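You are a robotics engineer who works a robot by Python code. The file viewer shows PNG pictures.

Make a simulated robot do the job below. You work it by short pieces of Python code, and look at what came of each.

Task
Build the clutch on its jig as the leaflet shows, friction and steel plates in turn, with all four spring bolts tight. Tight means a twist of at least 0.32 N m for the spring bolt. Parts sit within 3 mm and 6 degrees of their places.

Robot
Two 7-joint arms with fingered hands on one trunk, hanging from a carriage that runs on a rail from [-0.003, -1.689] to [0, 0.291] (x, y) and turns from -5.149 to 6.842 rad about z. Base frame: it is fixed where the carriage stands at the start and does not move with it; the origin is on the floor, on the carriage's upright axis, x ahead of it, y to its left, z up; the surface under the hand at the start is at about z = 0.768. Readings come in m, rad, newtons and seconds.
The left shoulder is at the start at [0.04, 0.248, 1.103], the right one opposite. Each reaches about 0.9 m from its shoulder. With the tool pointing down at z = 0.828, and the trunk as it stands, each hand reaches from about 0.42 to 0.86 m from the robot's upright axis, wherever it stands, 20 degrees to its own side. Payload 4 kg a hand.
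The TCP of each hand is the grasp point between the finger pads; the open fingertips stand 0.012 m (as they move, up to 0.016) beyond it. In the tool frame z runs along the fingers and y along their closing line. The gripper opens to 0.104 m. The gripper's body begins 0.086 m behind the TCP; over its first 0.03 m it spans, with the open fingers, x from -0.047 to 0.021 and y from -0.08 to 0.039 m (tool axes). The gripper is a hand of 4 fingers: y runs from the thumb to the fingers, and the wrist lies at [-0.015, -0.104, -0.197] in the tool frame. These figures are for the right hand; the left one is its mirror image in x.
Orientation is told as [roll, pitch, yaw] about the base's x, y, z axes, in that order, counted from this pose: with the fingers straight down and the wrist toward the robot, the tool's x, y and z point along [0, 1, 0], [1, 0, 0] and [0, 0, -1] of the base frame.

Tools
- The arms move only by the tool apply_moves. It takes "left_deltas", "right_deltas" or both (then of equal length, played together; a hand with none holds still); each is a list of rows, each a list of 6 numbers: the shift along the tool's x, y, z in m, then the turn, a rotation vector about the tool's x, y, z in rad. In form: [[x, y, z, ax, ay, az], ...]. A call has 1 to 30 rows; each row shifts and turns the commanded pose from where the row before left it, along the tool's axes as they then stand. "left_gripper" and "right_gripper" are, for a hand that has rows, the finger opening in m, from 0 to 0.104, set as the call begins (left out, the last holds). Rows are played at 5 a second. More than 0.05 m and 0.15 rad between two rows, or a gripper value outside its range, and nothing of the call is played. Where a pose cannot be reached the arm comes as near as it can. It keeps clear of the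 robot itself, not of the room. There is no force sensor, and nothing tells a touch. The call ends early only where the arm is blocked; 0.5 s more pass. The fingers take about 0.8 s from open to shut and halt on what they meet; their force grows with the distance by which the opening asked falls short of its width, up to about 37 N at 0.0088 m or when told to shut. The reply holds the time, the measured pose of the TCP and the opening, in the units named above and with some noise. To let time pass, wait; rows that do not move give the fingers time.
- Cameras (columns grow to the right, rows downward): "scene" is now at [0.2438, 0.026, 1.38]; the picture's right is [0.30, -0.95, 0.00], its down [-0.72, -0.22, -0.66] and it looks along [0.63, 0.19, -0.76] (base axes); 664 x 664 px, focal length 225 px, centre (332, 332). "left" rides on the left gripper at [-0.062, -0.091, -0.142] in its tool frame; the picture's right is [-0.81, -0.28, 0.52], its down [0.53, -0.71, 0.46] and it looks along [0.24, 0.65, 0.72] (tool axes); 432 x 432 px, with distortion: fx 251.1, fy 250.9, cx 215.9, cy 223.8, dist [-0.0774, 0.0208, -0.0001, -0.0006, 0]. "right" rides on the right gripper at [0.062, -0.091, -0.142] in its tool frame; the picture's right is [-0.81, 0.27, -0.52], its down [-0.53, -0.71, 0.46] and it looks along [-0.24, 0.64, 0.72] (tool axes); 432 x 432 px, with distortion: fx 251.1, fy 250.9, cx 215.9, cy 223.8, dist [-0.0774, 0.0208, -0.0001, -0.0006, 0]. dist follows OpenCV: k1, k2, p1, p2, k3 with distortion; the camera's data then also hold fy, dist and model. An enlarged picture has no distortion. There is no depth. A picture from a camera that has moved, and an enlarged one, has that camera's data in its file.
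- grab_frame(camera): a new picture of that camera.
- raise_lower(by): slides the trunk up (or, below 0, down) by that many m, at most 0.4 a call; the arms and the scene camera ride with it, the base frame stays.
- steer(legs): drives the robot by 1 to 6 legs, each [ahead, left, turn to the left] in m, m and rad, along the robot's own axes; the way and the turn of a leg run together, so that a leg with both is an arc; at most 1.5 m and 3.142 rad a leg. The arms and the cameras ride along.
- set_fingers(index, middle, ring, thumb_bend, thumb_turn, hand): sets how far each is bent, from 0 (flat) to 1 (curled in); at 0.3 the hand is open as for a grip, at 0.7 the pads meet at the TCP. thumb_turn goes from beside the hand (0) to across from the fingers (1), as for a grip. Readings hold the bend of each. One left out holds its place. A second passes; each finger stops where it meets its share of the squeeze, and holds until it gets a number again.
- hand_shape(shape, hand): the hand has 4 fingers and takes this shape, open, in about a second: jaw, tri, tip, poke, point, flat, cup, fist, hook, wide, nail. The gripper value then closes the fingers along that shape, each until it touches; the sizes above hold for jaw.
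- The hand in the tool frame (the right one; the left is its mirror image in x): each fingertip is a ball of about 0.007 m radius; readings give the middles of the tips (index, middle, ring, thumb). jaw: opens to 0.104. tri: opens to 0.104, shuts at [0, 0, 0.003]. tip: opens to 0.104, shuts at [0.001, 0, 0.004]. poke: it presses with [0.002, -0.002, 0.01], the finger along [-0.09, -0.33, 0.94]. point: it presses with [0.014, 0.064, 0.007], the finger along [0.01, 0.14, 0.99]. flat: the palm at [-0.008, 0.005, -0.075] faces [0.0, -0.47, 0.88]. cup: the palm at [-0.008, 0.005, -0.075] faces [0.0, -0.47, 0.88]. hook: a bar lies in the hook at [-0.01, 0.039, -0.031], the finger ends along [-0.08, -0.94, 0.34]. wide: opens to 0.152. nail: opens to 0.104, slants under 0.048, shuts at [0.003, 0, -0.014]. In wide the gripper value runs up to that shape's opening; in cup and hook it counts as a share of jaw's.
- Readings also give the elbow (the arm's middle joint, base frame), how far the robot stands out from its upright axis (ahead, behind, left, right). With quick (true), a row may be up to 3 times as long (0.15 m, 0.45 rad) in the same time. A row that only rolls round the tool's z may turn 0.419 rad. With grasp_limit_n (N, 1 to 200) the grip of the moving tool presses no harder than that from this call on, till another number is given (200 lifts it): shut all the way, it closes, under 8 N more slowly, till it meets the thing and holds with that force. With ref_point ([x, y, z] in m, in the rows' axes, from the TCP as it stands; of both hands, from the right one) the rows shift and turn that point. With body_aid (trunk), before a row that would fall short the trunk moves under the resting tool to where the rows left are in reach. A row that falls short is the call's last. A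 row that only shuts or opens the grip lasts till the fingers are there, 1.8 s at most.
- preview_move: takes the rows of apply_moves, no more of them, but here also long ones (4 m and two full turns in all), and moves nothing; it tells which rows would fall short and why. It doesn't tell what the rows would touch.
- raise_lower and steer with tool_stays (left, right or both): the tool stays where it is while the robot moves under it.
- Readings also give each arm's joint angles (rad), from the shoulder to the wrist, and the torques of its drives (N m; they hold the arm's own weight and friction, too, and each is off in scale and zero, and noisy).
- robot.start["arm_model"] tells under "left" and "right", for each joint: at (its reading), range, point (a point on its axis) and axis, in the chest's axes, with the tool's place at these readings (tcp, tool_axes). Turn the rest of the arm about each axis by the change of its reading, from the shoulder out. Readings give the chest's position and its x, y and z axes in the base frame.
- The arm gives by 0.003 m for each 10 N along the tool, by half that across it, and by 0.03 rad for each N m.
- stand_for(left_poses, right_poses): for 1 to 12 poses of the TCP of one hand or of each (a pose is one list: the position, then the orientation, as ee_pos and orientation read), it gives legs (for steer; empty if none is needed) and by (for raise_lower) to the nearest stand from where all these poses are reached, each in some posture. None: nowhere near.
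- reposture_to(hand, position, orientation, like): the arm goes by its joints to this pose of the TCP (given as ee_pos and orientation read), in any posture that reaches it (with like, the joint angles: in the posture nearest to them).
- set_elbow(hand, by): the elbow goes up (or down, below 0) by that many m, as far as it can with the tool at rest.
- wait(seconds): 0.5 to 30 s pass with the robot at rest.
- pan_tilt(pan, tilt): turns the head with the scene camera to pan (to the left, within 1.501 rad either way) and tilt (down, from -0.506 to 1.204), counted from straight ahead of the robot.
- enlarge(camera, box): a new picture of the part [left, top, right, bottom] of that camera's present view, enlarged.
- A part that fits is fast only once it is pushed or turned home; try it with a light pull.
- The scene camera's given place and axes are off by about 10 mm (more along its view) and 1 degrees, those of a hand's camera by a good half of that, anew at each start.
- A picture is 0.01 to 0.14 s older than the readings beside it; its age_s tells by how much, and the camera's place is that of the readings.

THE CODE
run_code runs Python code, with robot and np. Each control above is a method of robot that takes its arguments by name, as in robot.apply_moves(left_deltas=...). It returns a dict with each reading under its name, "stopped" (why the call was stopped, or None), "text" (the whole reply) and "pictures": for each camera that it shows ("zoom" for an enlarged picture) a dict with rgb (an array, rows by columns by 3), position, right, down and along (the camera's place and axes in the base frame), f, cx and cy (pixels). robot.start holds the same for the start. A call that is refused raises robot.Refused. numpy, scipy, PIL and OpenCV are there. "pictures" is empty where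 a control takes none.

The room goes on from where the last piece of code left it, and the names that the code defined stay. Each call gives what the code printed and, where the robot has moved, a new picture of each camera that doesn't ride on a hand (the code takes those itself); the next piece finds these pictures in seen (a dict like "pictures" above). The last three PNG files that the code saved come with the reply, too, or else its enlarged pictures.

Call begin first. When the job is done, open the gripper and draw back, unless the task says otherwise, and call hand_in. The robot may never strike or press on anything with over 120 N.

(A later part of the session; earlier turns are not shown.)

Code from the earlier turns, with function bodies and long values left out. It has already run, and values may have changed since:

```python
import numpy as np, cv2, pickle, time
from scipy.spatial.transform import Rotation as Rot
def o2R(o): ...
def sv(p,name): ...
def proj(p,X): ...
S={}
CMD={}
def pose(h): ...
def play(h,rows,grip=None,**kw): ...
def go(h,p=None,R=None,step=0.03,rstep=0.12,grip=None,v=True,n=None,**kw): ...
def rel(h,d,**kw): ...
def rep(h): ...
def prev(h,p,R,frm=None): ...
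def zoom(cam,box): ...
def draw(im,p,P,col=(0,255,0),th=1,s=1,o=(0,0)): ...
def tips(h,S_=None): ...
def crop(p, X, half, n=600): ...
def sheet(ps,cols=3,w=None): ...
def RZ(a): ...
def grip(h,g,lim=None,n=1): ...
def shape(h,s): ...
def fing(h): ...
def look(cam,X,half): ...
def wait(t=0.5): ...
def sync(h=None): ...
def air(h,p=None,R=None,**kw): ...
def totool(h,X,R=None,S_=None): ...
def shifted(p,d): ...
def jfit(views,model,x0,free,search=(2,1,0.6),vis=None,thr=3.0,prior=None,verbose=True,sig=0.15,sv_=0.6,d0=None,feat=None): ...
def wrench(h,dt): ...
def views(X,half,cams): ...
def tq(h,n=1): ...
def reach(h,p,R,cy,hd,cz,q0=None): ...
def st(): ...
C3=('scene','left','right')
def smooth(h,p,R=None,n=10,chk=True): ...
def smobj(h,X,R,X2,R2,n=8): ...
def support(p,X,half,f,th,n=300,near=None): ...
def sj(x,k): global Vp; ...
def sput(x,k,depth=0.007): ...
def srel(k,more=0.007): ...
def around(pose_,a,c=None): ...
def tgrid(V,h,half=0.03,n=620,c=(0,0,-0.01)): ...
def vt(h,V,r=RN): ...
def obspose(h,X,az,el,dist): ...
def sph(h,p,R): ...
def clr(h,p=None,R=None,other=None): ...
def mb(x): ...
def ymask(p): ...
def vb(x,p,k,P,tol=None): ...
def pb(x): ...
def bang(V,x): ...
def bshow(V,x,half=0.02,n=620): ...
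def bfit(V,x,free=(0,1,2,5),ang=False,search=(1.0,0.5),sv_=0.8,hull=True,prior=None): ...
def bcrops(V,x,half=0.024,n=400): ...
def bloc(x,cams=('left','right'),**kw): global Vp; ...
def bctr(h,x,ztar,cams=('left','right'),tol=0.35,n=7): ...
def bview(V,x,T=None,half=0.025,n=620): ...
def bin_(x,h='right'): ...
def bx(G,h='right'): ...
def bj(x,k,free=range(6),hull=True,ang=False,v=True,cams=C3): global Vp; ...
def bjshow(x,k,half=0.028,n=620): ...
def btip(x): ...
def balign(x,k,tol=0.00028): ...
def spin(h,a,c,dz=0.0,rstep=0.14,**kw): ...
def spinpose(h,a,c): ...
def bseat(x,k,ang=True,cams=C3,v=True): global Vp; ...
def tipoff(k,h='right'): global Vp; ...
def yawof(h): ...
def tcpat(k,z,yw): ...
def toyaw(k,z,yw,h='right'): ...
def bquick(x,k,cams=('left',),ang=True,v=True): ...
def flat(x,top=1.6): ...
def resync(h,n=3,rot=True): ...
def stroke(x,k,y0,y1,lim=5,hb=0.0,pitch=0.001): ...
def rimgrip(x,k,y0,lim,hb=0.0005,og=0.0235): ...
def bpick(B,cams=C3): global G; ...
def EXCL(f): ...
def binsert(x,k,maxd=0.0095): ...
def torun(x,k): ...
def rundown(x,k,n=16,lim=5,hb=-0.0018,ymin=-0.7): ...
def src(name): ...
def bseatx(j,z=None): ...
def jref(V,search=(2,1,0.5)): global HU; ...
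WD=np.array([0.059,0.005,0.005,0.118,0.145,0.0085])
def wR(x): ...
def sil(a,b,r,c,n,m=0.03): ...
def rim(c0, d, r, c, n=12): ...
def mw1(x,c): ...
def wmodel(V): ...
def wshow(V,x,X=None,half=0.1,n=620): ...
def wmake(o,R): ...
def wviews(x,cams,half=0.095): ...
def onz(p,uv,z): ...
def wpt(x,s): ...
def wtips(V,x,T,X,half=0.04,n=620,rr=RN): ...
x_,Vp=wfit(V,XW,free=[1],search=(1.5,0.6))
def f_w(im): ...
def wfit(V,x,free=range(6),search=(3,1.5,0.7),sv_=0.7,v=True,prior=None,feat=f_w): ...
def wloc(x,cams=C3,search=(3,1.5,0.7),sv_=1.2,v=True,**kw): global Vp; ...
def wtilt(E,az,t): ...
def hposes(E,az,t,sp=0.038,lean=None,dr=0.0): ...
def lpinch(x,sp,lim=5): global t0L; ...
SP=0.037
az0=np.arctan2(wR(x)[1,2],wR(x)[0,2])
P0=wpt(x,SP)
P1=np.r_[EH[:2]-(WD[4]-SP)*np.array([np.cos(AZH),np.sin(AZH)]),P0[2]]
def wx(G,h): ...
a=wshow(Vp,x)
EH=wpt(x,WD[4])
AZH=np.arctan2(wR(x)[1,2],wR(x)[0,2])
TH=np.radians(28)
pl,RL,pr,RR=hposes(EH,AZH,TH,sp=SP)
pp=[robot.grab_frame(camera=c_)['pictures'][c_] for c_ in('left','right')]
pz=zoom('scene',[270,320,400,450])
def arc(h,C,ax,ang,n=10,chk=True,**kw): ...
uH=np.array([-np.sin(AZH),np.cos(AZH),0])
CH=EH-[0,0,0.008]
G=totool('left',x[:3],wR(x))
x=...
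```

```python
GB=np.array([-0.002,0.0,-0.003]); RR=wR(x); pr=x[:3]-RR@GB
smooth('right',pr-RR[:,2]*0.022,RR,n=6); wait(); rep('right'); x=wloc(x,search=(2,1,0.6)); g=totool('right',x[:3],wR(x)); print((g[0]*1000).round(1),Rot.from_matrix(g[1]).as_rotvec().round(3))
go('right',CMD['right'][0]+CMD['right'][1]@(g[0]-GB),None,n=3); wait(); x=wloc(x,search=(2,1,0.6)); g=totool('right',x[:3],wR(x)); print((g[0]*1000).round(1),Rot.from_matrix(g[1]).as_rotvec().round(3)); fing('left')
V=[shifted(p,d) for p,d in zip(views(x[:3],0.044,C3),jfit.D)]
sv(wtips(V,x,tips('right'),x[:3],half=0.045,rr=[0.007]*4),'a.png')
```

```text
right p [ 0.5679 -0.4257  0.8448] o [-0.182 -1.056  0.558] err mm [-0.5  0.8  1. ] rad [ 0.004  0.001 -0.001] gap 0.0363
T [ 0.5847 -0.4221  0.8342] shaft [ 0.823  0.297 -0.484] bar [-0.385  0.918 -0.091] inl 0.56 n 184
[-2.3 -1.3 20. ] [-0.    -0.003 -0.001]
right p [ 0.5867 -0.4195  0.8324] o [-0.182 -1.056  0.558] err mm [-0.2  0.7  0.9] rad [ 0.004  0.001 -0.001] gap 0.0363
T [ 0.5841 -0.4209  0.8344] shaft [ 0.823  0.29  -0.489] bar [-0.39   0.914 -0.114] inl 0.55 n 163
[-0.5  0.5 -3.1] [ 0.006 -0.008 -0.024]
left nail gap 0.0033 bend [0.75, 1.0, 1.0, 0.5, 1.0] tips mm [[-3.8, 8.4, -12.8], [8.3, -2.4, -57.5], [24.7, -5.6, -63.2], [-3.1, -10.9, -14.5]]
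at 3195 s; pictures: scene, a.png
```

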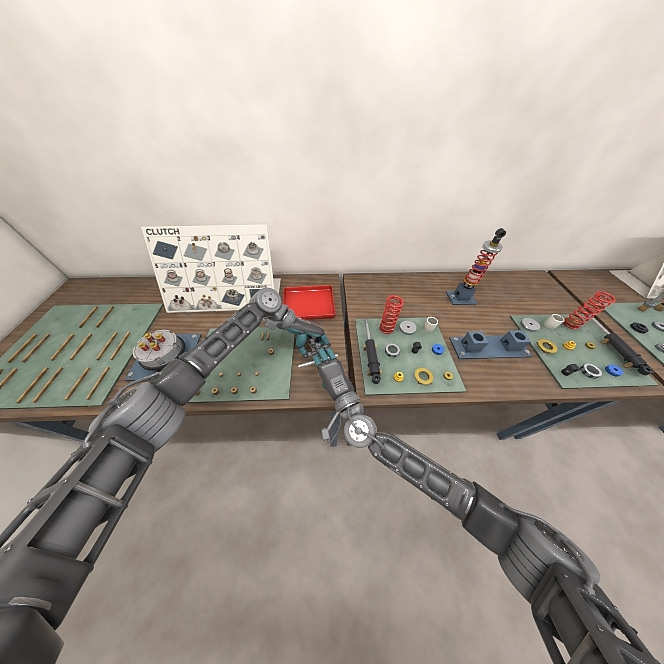

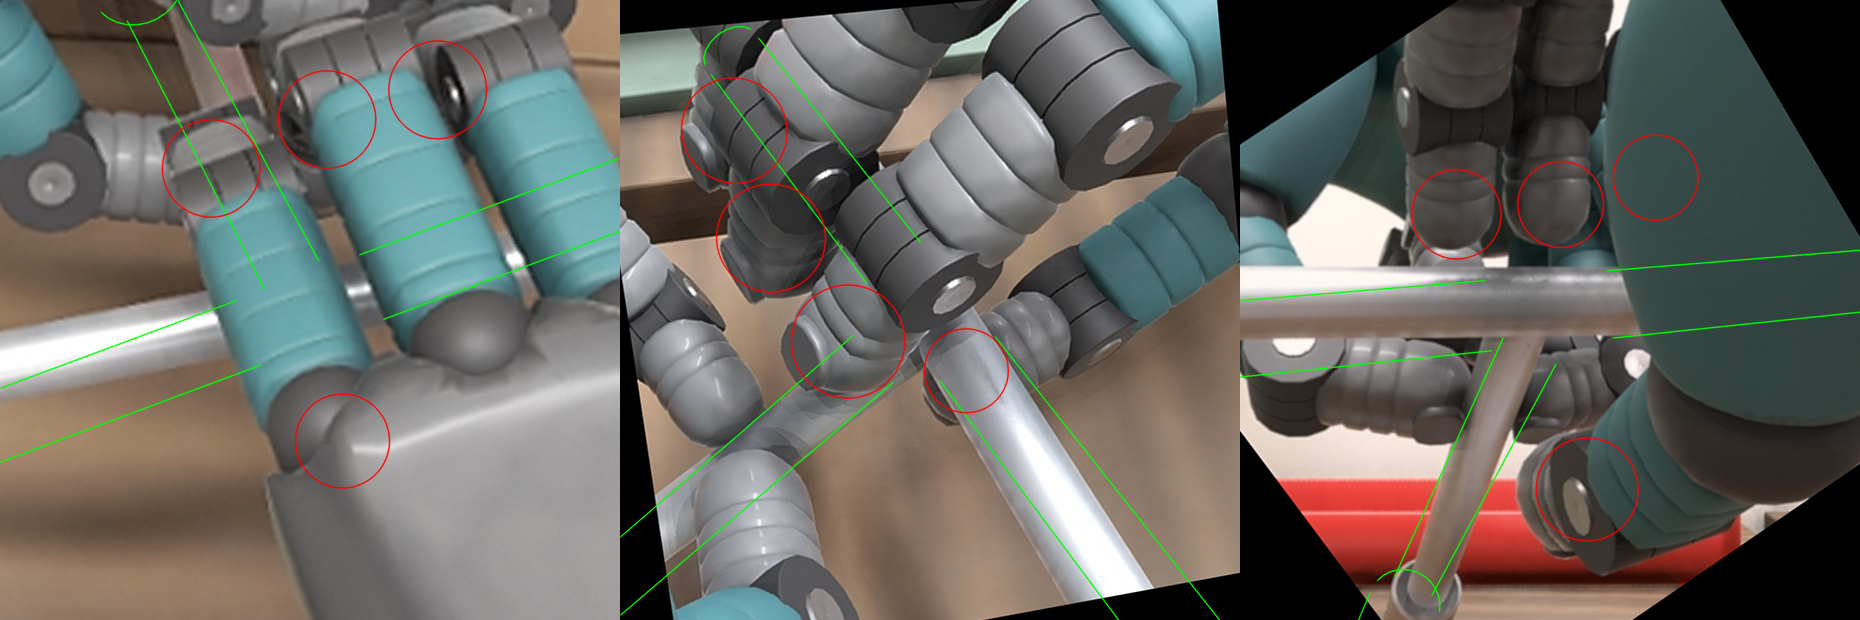

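```python
best=[]
V=wviews(x,C3)
for dr in(0.0,0.06,0.12,0.18):
  for dz in(0,0.003):
    z=x.copy(); z[3:6]=Rot.from_matrix(wR(x)@RZ(dr)).as_rotvec(); z[2]+=dz; z,W_=wfit(V,z,search=(3,2,1,0.6),v=False,sv_=1.0); best.append((wfit.inl*wfit.n,z,W_,jfit.D.copy())); print(dr,dz,wfit.n,round(wfit.inl,2),z[:3].round(4),wR(z)[:,0].round(3))
_,x,Vp,D_=max(best,key=lambda b:b[0]); g=totool('right',x[:3],wR(x)); print((g[0]*1000).round(1),Rot.from_matrix(g[1]).as_rotvec().round(3),wpt(x,WD[4])); st()
V=[shifted(p,d) for p,d in zip(views(x[:3],0.044,C3),D_)]
sv(np.vstack([wshow(Vp,x,X=wpt(x,0.03),half=0.1),wtips(V,x,tips('right'),x[:3],half=0.045,rr=[0.007]*4)]),'a.png')
```

```text
0.0 0 176 0.55 [ 0.5841 -0.4193  0.8349] [-0.394  0.908 -0.145]
0.0 0.003 169 0.51 [ 0.5852 -0.4195  0.8383] [-0.367  0.924 -0.107]
0.06 0 182 0.59 [ 0.5844 -0.4201  0.8347] [-0.348  0.937 -0.033]
0.06 0.003 234 0.6 [ 0.584  -0.4198  0.8371] [-0.315  0.949 -0.023]
0.12 0 253 0.64 [ 0.5842 -0.4199  0.8348] [-0.291  0.957  0.015]
0.12 0.003 236 0.67 [ 0.5835 -0.42    0.8359] [-0.293  0.956  0.018]
0.18 0 258 0.59 [ 0.5842 -0.4198  0.8349] [-0.289  0.957  0.012]
0.18 0.003 236 0.62 [ 0.5832 -0.4201  0.8366] [-0.296  0.955  0.022]
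[ 0.4  1.2 -3. ] [ 0.019 -0.039  0.142] [ 0.7016 -0.3831  0.7639]
chest [0.0004, -0.4055, 1.1346] hd -0.196 elbows [0.3771, -0.1149, 0.9944] [0.1612, -0.7861, 0.8863] so [0.7, 0.094, 0.437, 0.417]
at 3195 s; pictures: a.png
```

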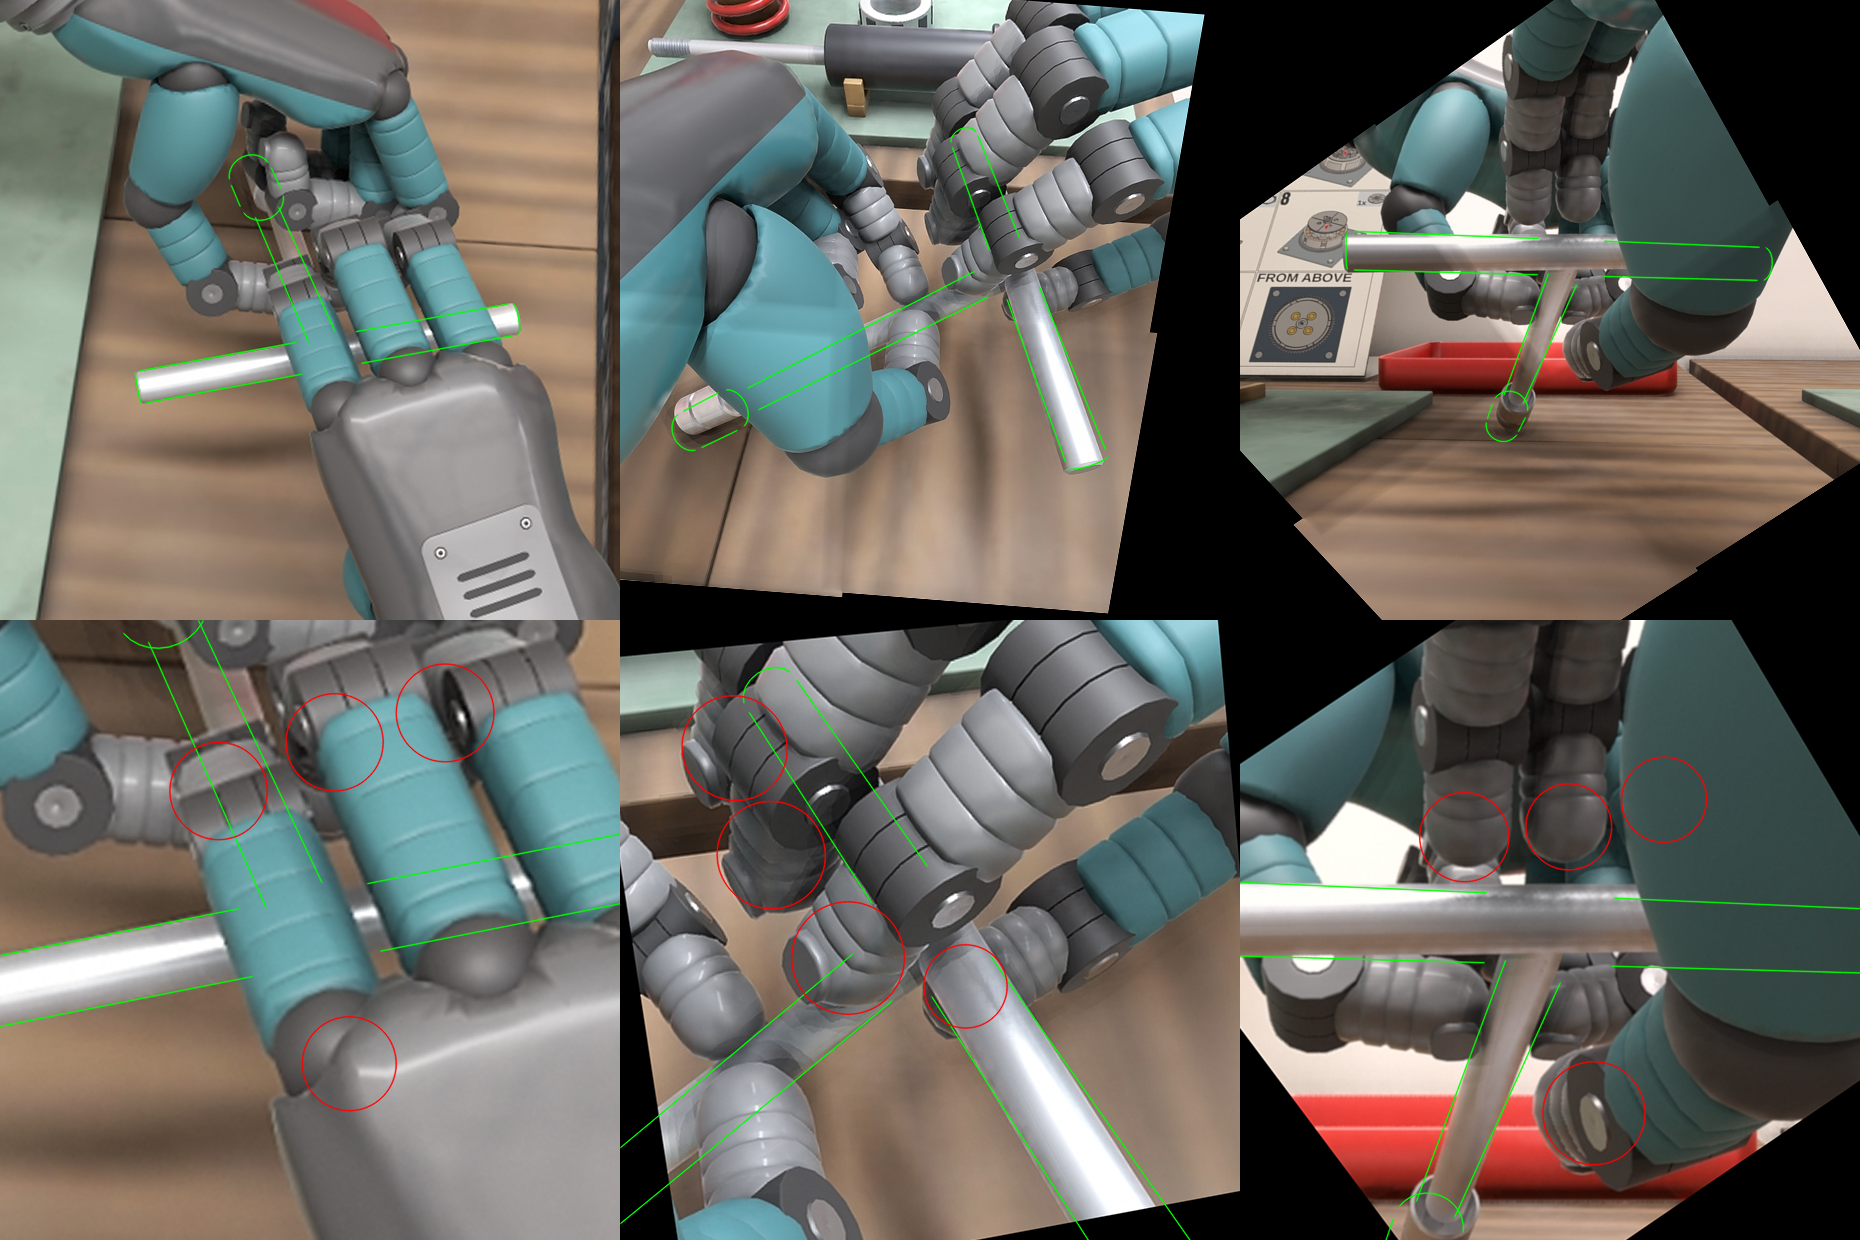

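```python
GB=np.array([-0.002,0.001,-0.004])
d=CMD['right'][1]@(g[0]-GB); smooth('right',CMD['right'][0]+d,CMD['right'][1]@RZ(0.13),n=3); wait(); rep('right'); fing('left')
tR0=tq('right',3); tL0=tq('left',1)
grip('right',0.0,12); wait(); fing('right'); fing('left'); print(wrench('right',tq('right',2)-tR0).round(2),wrench('left',tq('left',2)-tL0).round(2)); fing('right')
def wsearch(x,cams=C3,rolls=(0,-0.07,0.07),tilts=(0,),v=True,sv_=1.0):
    global Vp,D_
    best=[]; V=wviews(x,cams)
    for dr in rolls:
      for tl in tilts:
        z=x.copy(); z[3:6]=Rot.from_matrix(wR(x)@Rot.from_rotvec([tl,0,dr]).as_matrix()).as_rotvec(); z,W_=wfit(V,z,search=(4,2.5,1.2,0.6),v=False,sv_=sv_); best.append((wfit.inl*wfit.n,z,W_,jfit.D.copy(),wfit.inl))
    sc,x,Vp,D_,inl=max(best,key=lambda b:b[0]); g=totool('right',x[:3],wR(x))
    if v: print('T',x[:3].round(4),'E',wpt(x,WD[4]).round(4),'in right tool',(g[0]*1000).round(1),Rot.from_matrix(g[1]).as_rotvec().round(3),'inl %.2f sc %d'%(inl,sc))
    return x
x=wsearch(x,tilts=(0,-0.03))
V=[shifted(p,d) for p,d in zip(views(x[:3],0.044,C3),D_)]
sv(np.vstack([wshow(Vp,x,X=wpt(x,0.03),half=0.1),wtips(V,x,None,x[:3],half=0.045)]),'a.png')
```

```text
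right p [ 0.5865 -0.4171  0.8308] o [ 0.046 -1.066  0.294] err mm [-0.4  0.6 -0.2] rad [ 0.002 -0.001 -0.003] gap 0.0363
left nail gap 0.0033 bend [0.75, 1.0, 1.0, 0.5, 1.0] tips mm [[-3.8, 8.4, -12.8], [8.3, -2.4, -57.5], [24.7, -5.6, -63.2], [-3.1, -10.9, -14.5]]
right jaw gap 0.0 bend [0.7, 0.71, 0.7, 0.68, 1.0] tips mm [[6.1, 4.3, 4.9], [-11.1, 5.1, 3.6], [-28.2, 6.1, 1.3], [-0.4, -10.9, 3.3]]
left nail gap 0.0028 bend [0.75, 1.0, 1.0, 0.5, 1.0] tips mm [[-3.9, 6.2, -12.6], [8.3, -2.4, -57.5], [24.7, -5.6, -63.2], [-3.5, -11.6, -14.8]]
[ 1.51  2.18 -1.59  0.05 -0.08  0.12] [-0.29 -0.82  1.5   0.01  0.01  0.02]
right jaw gap 0.0 bend [0.7, 0.71, 0.7, 0.68, 1.0] tips mm [[6.1, 4.3, 4.9], [-11.1, 5.1, 3.6], [-27.6, 5.4, 0.5], [-0.4, -10.9, 3.3]]
T [ 0.5816 -0.4221  0.8312] E [ 0.7068 -0.382   0.7776] in right tool [-3.2 -1.7 -5.2] [-0.117 -0.034 -0.024] inl 0.71 sc 257
at 3203 s; pictures: scene, a.png
```

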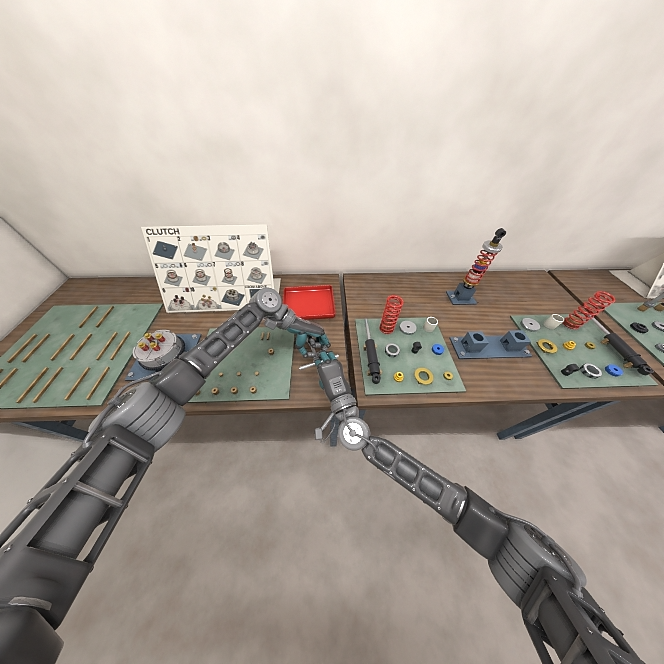

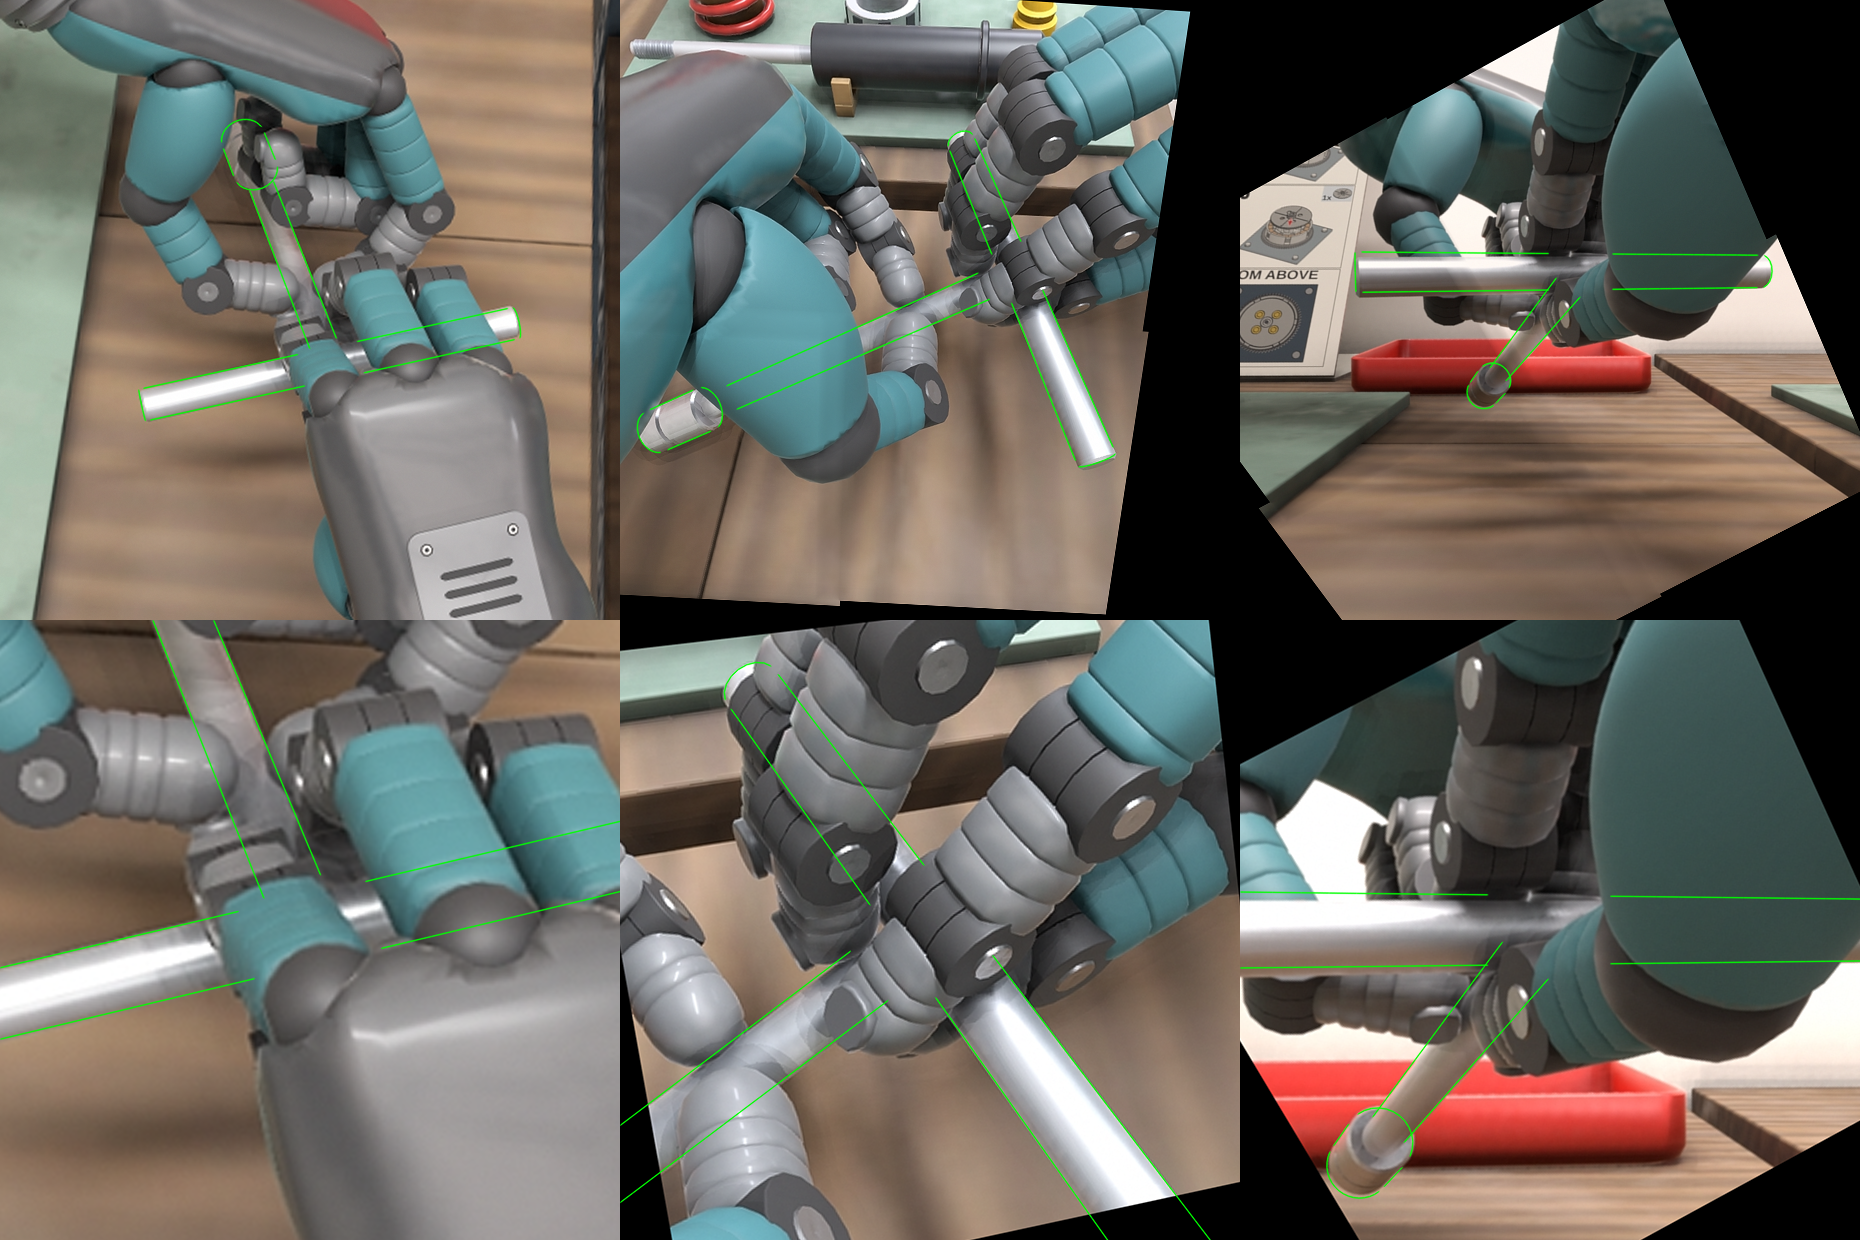

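```python
PLH=(CMD['left'][0].copy(),CMD['left'][1].copy()); PRH=(CMD['right'][0].copy(),CMD['right'][1].copy()); XWH=x.copy(); GLH=totool('left',x[:3],wR(x))
grip('right',0.0,18); grip('left',0.026,200); wait(); fing('right')
Rl_=CMD['left'][1]; smooth('left',CMD['left'][0]-Rl_[:,2]*0.03+wR(x)[:,2]*0.005,None,n=4); wait()
x=wsearch(x,tilts=(0,0.05,0.1),rolls=(0,)); 
smooth('left',CMD['left'][0]+[-0.01,0.10,0.04],RZ(0.3)@o2R([0,-0.2,-1.5]),n=8); wait(); fing('right')
x=wsearch(x,tilts=(0,0.05),rolls=(0,)); print(clr('left'))
V=[shifted(p,d) for p,d in zip(views(x[:3],0.044,C3),D_)]
sv(np.vstack([wshow(Vp,x,X=wpt(x,0.05),half=0.1),wtips(V,x,None,x[:3],half=0.035)]),'a.png')
```

```text
right jaw gap 0.0 bend [0.69, 0.71, 0.71, 0.68, 1.0] tips mm [[4.3, 3.3, 3.5], [-11.7, 5.0, 3.2], [-28.2, 4.2, 0.4], [-0.4, -10.9, 3.3]]
T [ 0.581  -0.4226  0.8311] E [ 0.7077 -0.3869  0.7778] in right tool [-3.2 -2.1 -5.6] [-0.119 -0.069 -0.062] inl 0.82 sc 314
right jaw gap 0.0 bend [0.7, 0.71, 0.71, 0.67, 1.0] tips mm [[6.4, 1.6, 4.4], [-11.4, 5.3, 3.0], [-27.7, 3.8, -0.2], [-2.0, -12.0, 2.4]]
T [ 0.5803 -0.4235  0.8291] E [ 0.7098 -0.3918  0.7801] in right tool [-4.  -4.2 -5.5] [-0.144 -0.111 -0.179] inl 0.79 sc 346
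{'table': 65, 'jig': 244, 'posts': 245, 'leaf': 254, 'hand': 74}
at 3210 s; pictures: scene, a.png
```

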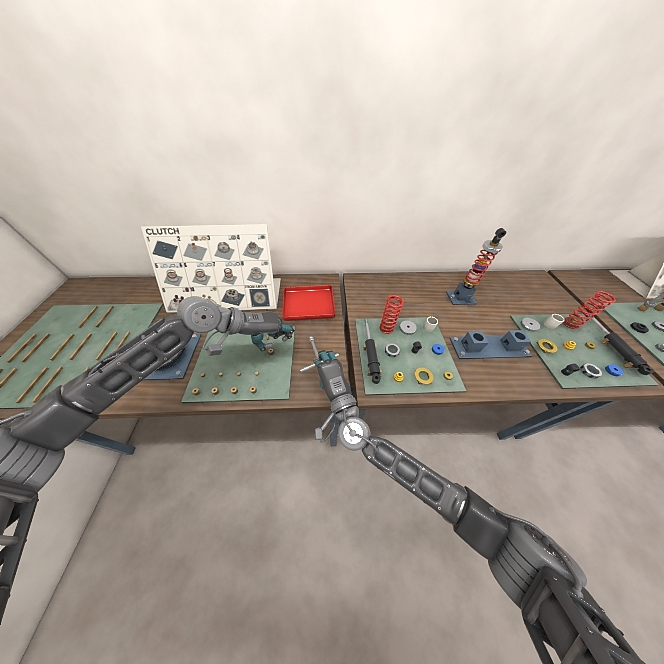

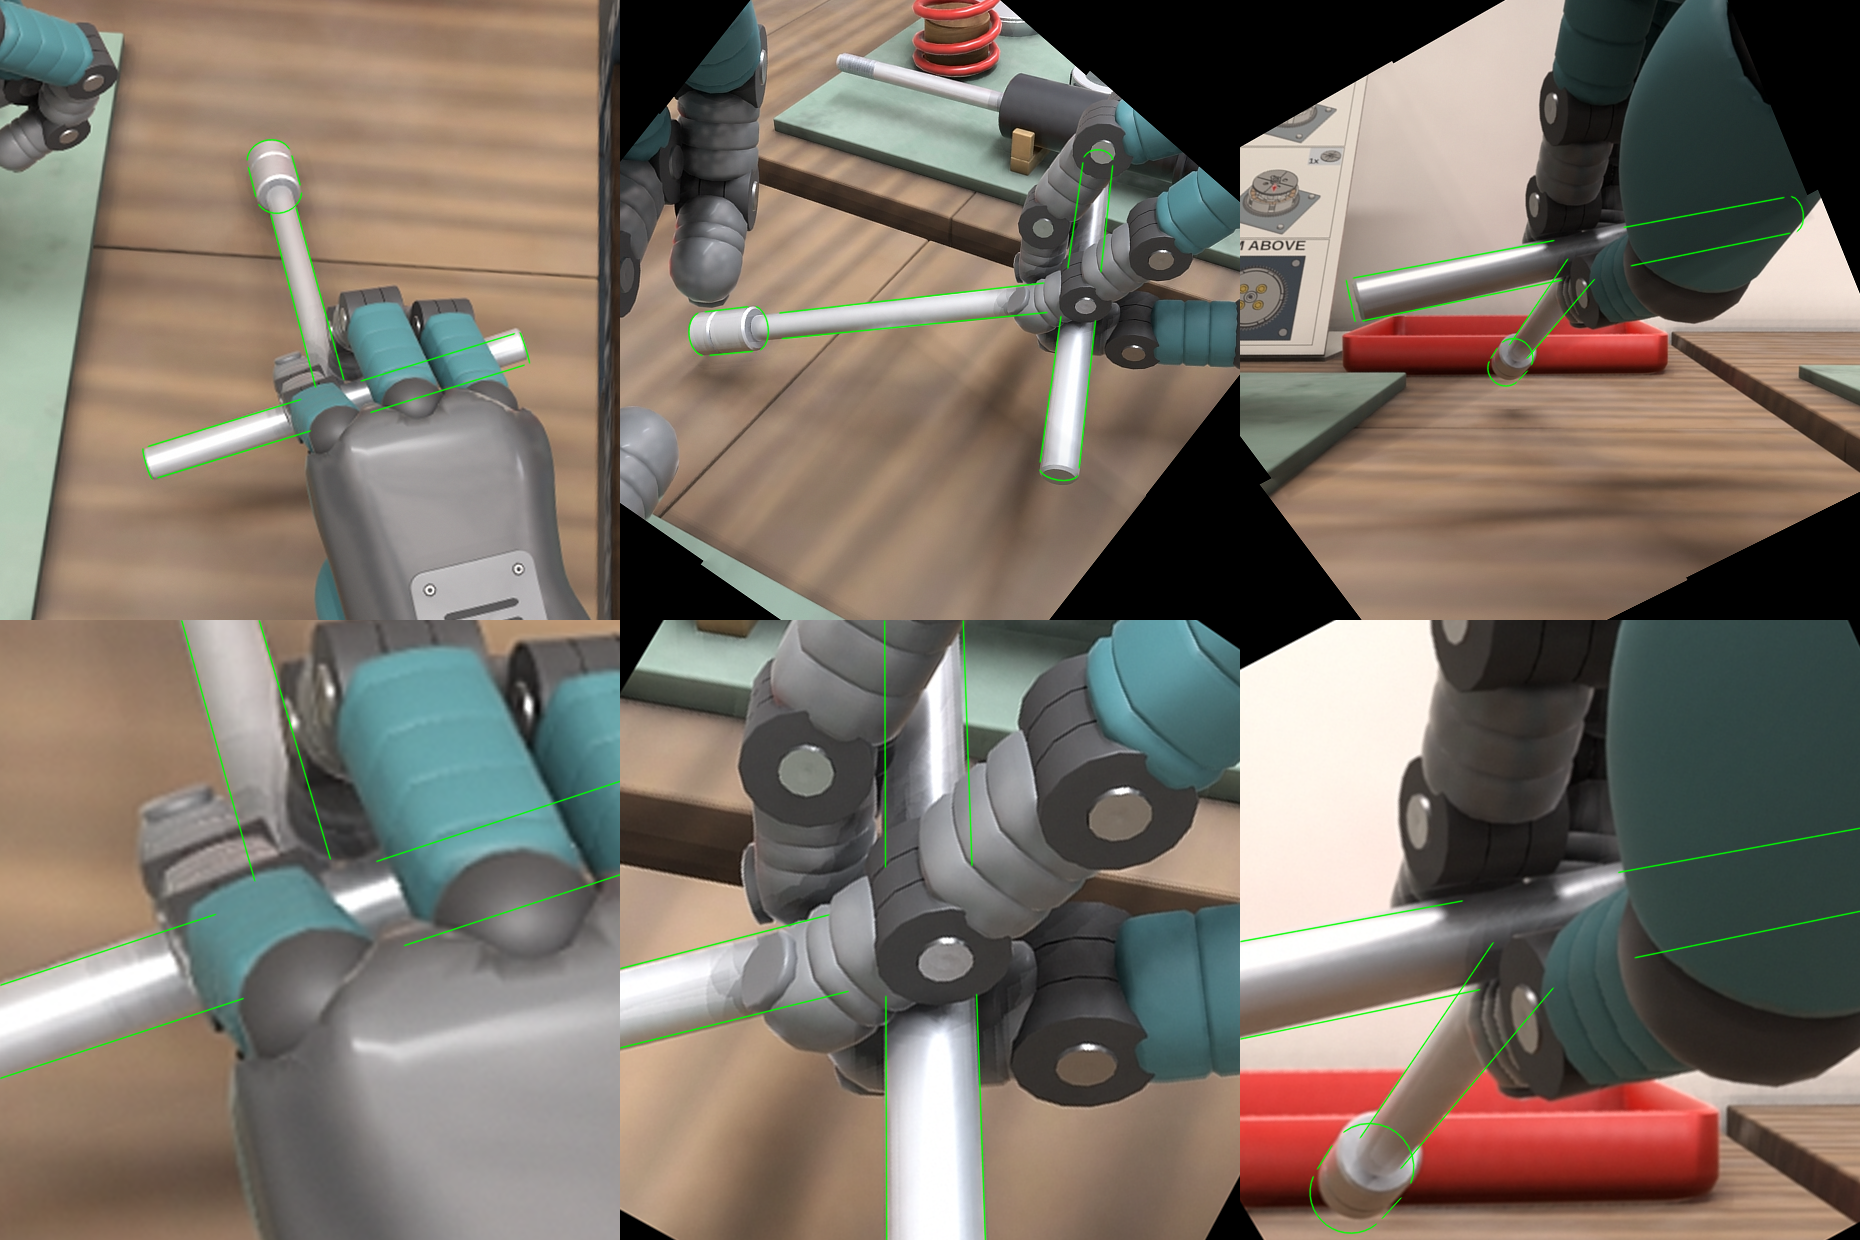

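```python
for i in range(3):
    wait(1.5); fing('right'); x=wsearch(x,tilts=(0,),rolls=(0,-0.06))
V=[shifted(p,d) for p,d in zip(views(x[:3],0.044,C3),D_)]
sv(np.vstack([wshow(Vp,x,X=wpt(x,0.05),half=0.1),wtips(V,x,None,x[:3],half=0.035)]),'a.png')
```

```text
right jaw gap 0.0 bend [0.7, 0.71, 0.71, 0.67, 1.0] tips mm [[5.9, 1.7, 3.9], [-11.2, 4.9, 2.2], [-27.7, 3.8, -0.2], [-1.5, -12.1, 3.6]]
T [ 0.5808 -0.4231  0.8294] E [ 0.7107 -0.3925  0.7809] in right tool [-3.6 -3.7 -5.1] [-0.147 -0.12  -0.18 ] inl 0.85 sc 393
right jaw gap 0.0 bend [0.7, 0.71, 0.71, 0.67, 1.0] tips mm [[5.9, 1.7, 3.9], [-10.9, 4.7, 1.9], [-28.0, 3.6, -0.3], [-0.6, -12.1, 3.3]]
T [ 0.5808 -0.4226  0.8295] E [ 0.7103 -0.3924  0.7798] in right tool [-3.3 -3.5 -5.1] [-0.138 -0.119 -0.162] inl 0.84 sc 395
right jaw gap 0.0 bend [0.7, 0.71, 0.71, 0.67, 1.0] tips mm [[5.9, 1.7, 3.9], [-10.9, 4.7, 1.9], [-28.0, 3.6, -0.3], [-0.6, -12.1, 3.3]]
T [ 0.5809 -0.4226  0.8295] E [ 0.7103 -0.3927  0.7794] in right tool [-3.2 -3.6 -4.9] [-0.135 -0.121 -0.158] inl 0.84 sc 390
at 3214 s; pictures: scene, a.png
```

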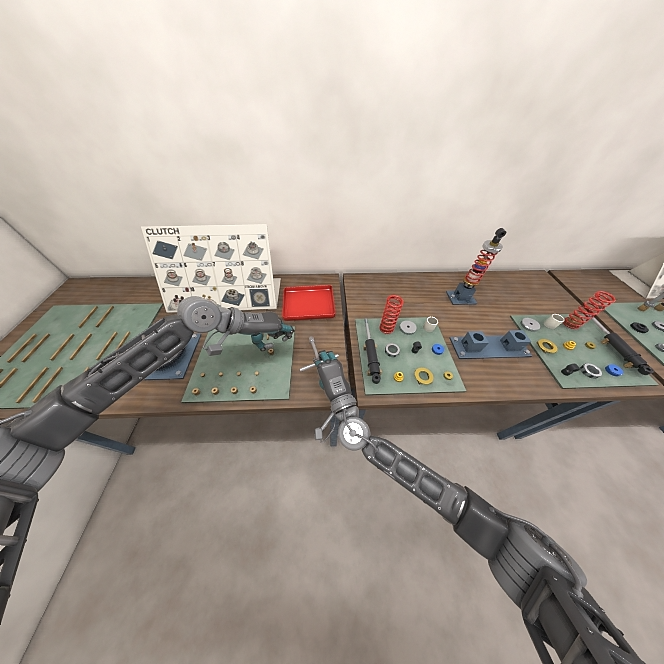

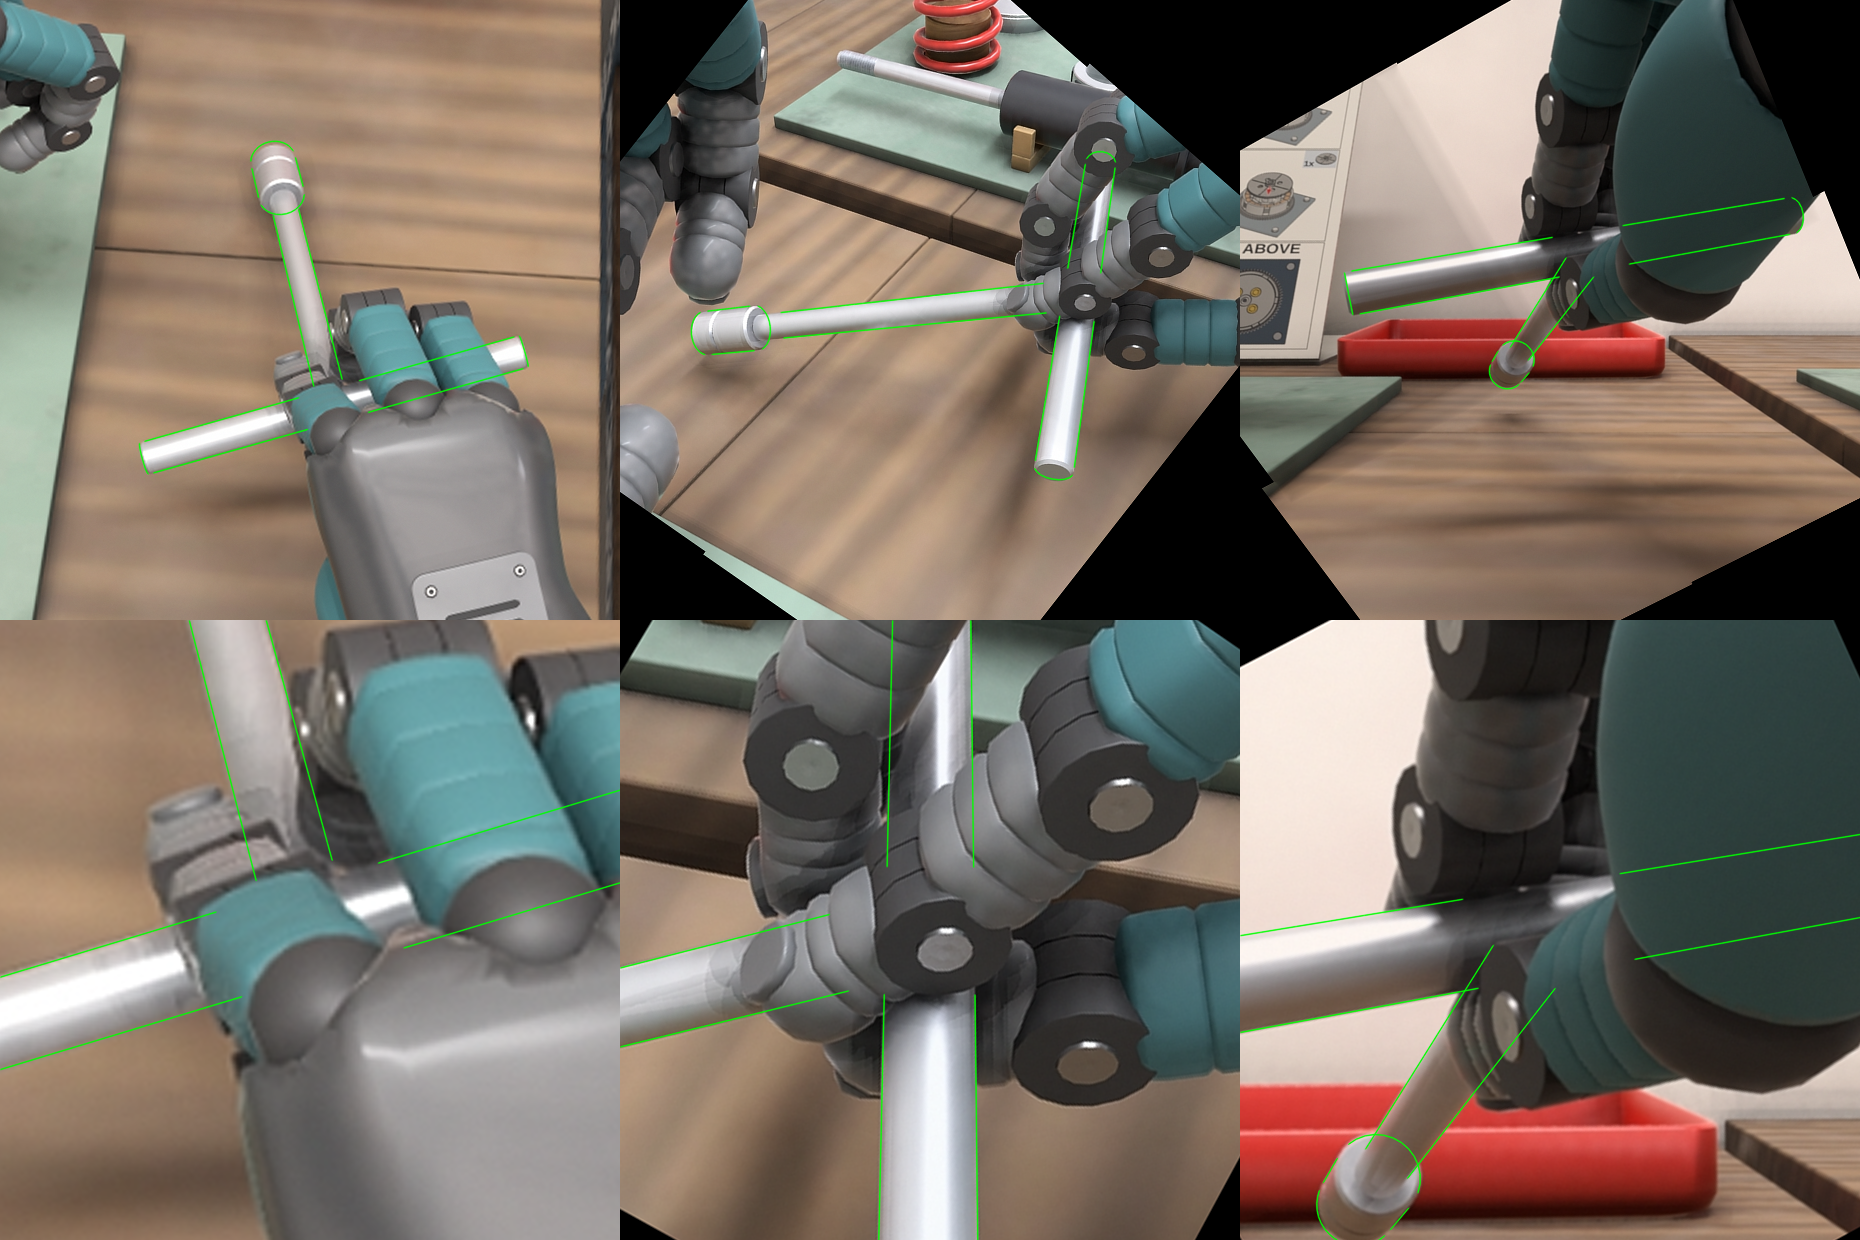

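```python
GW=totool('right',x[:3],wR(x)); sync()
def wpose(w,G=None):
    G=G or GW; R=wR(w)@G[1].T; return w[:3]-R@G[0],R
for az,t in((0.9,0.25),(1.1,0.25),(1.25,0.25)):
    w=wtilt([0.62,-0.33,0.90],az,t); p,R=wpose(w); q,e=reach('right',p,R,-0.405,-0.196,1.134)
    for al in(-1.4,-1.6):
        O=obspose('left',wpt(w,0.142),al,np.radians(3),0.26); q2,e2=reach('left',O[0],O[1],-0.405,-0.196,1.134); print(az,p.round(3),q,round(e,3),'|',al,O[0].round(3),q2,round(e2,3),clr('left',O[0],O[1],other=(p,R)))
```

```text
0.9 [ 0.535 -0.431  0.937] [ 1.46  0.59 -2.04  1.74 -1.62 -0.78  2.97] 0.066 | -1.4 [ 0.665 -0.225  0.875] [ 0.61  0.74 -0.34  1.11  2.18 -1.3  -1.47] 0.0 {'table': 58, 'jig': 68, 'posts': 52, 'leaf': 213, 'hand': 208}
0.9 [ 0.535 -0.431  0.937] [ 1.46  0.59 -2.04  1.74 -1.62 -0.78  2.97] 0.066 | -1.6 [ 0.685 -0.236  0.875] [ 0.94  0.57 -0.46  0.62  2.11 -1.62 -1.65] 0.0 {'table': 58, 'jig': 74, 'posts': 64, 'leaf': 176, 'hand': 210}
1.1 [ 0.557 -0.446  0.937] [ 1.78  0.31 -2.52  1.51 -1.6  -1.16  2.97] 0.191 | -1.4 [ 0.665 -0.225  0.875] [ 0.61  0.74 -0.34  1.11  2.18 -1.3  -1.47] 0.0 {'table': 58, 'jig': 68, 'posts': 52, 'leaf': 213, 'hand': 210}
1.1 [ 0.557 -0.446  0.937] [ 1.78  0.31 -2.52  1.51 -1.6  -1.16  2.97] 0.191 | -1.6 [ 0.685 -0.236  0.875] [ 0.94  0.57 -0.46  0.62  2.11 -1.62 -1.65] 0.0 {'table': 58, 'jig': 74, 'posts': 64, 'leaf': 176, 'hand': 209}
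1.25 [ 0.575 -0.454  0.937] [ 1.78  0.22 -2.54  1.33 -1.68 -1.28  2.97] 0.263 | -1.4 [ 0.665 -0.225  0.875] [ 0.61  0.74 -0.34  1.11  2.18 -1.3  -1.47] 0.0 {'table': 58, 'jig': 68, 'posts': 52, 'leaf': 213, 'hand': 209}
1.25 [ 0.575 -0.454  0.937] [ 1.78  0.22 -2.54  1.33 -1.68 -1.28  2.97] 0.263 | -1.6 [ 0.685 -0.236  0.875] [ 0.94  0.57 -0.46  0.62  2.11 -1.62 -1.65] 0.0 {'table': 58, 'jig': 74, 'posts': 64, 'leaf': 176, 'hand': 207}
at 3214 s; pictures: none, as the robot has not moved
```

```python
w=wtilt([0.64,-0.38,0.91],0.5,0.36); p,R=wpose(w); print(reach('right',p,R,-0.405,-0.196,1.134),prev('right',p,R)[:30])
O=obspose('left',wpt(w,0.142),-1.7,np.radians(-5),0.25); print(O[0],reach('left',O[0],O[1],-0.405,-0.196,1.134),clr('left',O[0],O[1],other=(p,R)),prev('left',O[0],O[1])[:200])
c_,r_=sph('left',*O); print(np.c_[c_,r_].round(3)[np.argsort(c_[:,2]-r_)[:4]])
```

```text
(array([ 0.59,  0.58, -1.06,  2.05, -0.66, -0.46,  1.59]), np.float64(0.0)) every row is in reach
right fi
[ 0.7119 -0.3075  0.8725] (array([ 1.  ,  0.38, -0.3 ,  0.46,  1.99, -1.71, -1.69]), np.float64(0.0312)) {'table': 54, 'jig': 105, 'posts': 122, 'leaf': 118, 'hand': 200} left hand would fall short: row 6 (row 6: the arm is stretched; short by 0.012 m and 0.105 rad; the last pose is in reach with the trunk moved by -0.15 m; with body_aid the robot looks for a place fro
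[[ 0.713 -0.298  0.855  0.011]
 [ 0.717 -0.272  0.856  0.012]
 [ 0.721 -0.236  0.878  0.026]
 [ 0.672 -0.133  0.888  0.03 ]]
at 3214 s; pictures: scene
```

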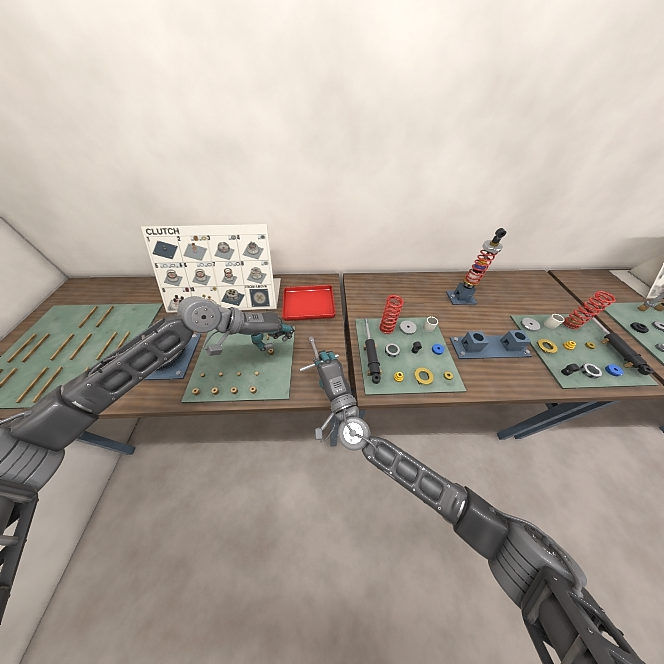

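```python
w=wtilt([0.625,-0.39,0.91],0.55,0.36); p,R=wpose(w)
O=obspose('left',wpt(w,0.142)+[0.02,0,0],-1.45,np.radians(-3),0.24); print(O[0],reach('left',O[0],O[1],-0.405,-0.196,1.134),clr('left',O[0],O[1],other=(p,R)),prev('left',O[0],O[1])[:200])
smooth('right',p,R,n=12); wait(); fing('right'); air('left',O[0],O[1]); st()
x=wsearch(wx(GW,'right'),rolls=(0,)); E=wpt(x,0.142)
q=look('left',E,0.02); q=crop(shifted(q,D_[1]),E,0.014,620); im=q['rgb'].copy()
draw(im,q,np.array([E-wR(x)[:,0]*0.013,E-wR(x)[:,0]*0.009]),(255,0,0)); draw(im,q,np.array([E+wR(x)[:,0]*0.013,E+wR(x)[:,0]*0.009]),(255,0,0))
# the end face, seen straight
n_=620; jj,ii=np.meshgrid(np.arange(n_),np.arange(n_)); Wd=E+((jj-310)*0.028/620)[...,None]*wR(x)[:,0]+((ii-310)*0.028/620)[...,None]*wR(x)[:,1]; uv=proj(q,Wd).astype(np.float32); fr=cv2.remap(q['rgb'],uv[...,0],uv[...,1],cv2.INTER_CUBIC)
gm=lambda a:(255*(a/255.)**0.6).astype(np.uint8)
sv(np.vstack([wshow(Vp,x),np.hstack([im,gm(q['rgb']),gm(fr)])]),'a.png')
```

```text
[ 0.6978 -0.3107  0.8759] (array([ 0.78,  0.51, -0.36,  0.86,  2.13, -1.33, -1.56]), np.float64(0.0)) {'table': 58, 'jig': 96, 'posts': 107, 'leaf': 180, 'hand': 203} every row is in reach
left fingertips at the last pose, as now bent (base frame): [[0.697, -0.313, 0.901], [0.703, -0.271, 0.903], [0.718, -0.261, 0.906], [0.693, -0.286, 0.87]]
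right jaw gap 0.0 bend [0.7, 0.71, 0.72, 0.69, 1.0] tips mm [[5.5, 3.8, 4.5], [-10.7, 5.3, 3.6], [-27.2, 2.9, -1.1], [2.3, -7.3, 2.8]]
left p [ 0.6984 -0.3117  0.8765] o [ 0.003 -0.872 -1.455] err mm [ 0.6 -1.   0.6] rad [ 0.001 -0.002 -0.003] gap 0.0263
chest [-0.0002, -0.4066, 1.1341] hd -0.196 elbows [0.3356, -0.0562, 0.9599] [0.1322, -0.8757, 0.94] so [0.705, 0.094, 0.497, 0.511]
T [ 0.5115 -0.4589  0.9632] E [ 0.6262 -0.3964  0.9077] in right tool [-2.5 -2.  -6.7] [-0.099 -0.177 -0.158] inl 0.61 sc 92
at 3219 s; pictures: scene, a.png
```

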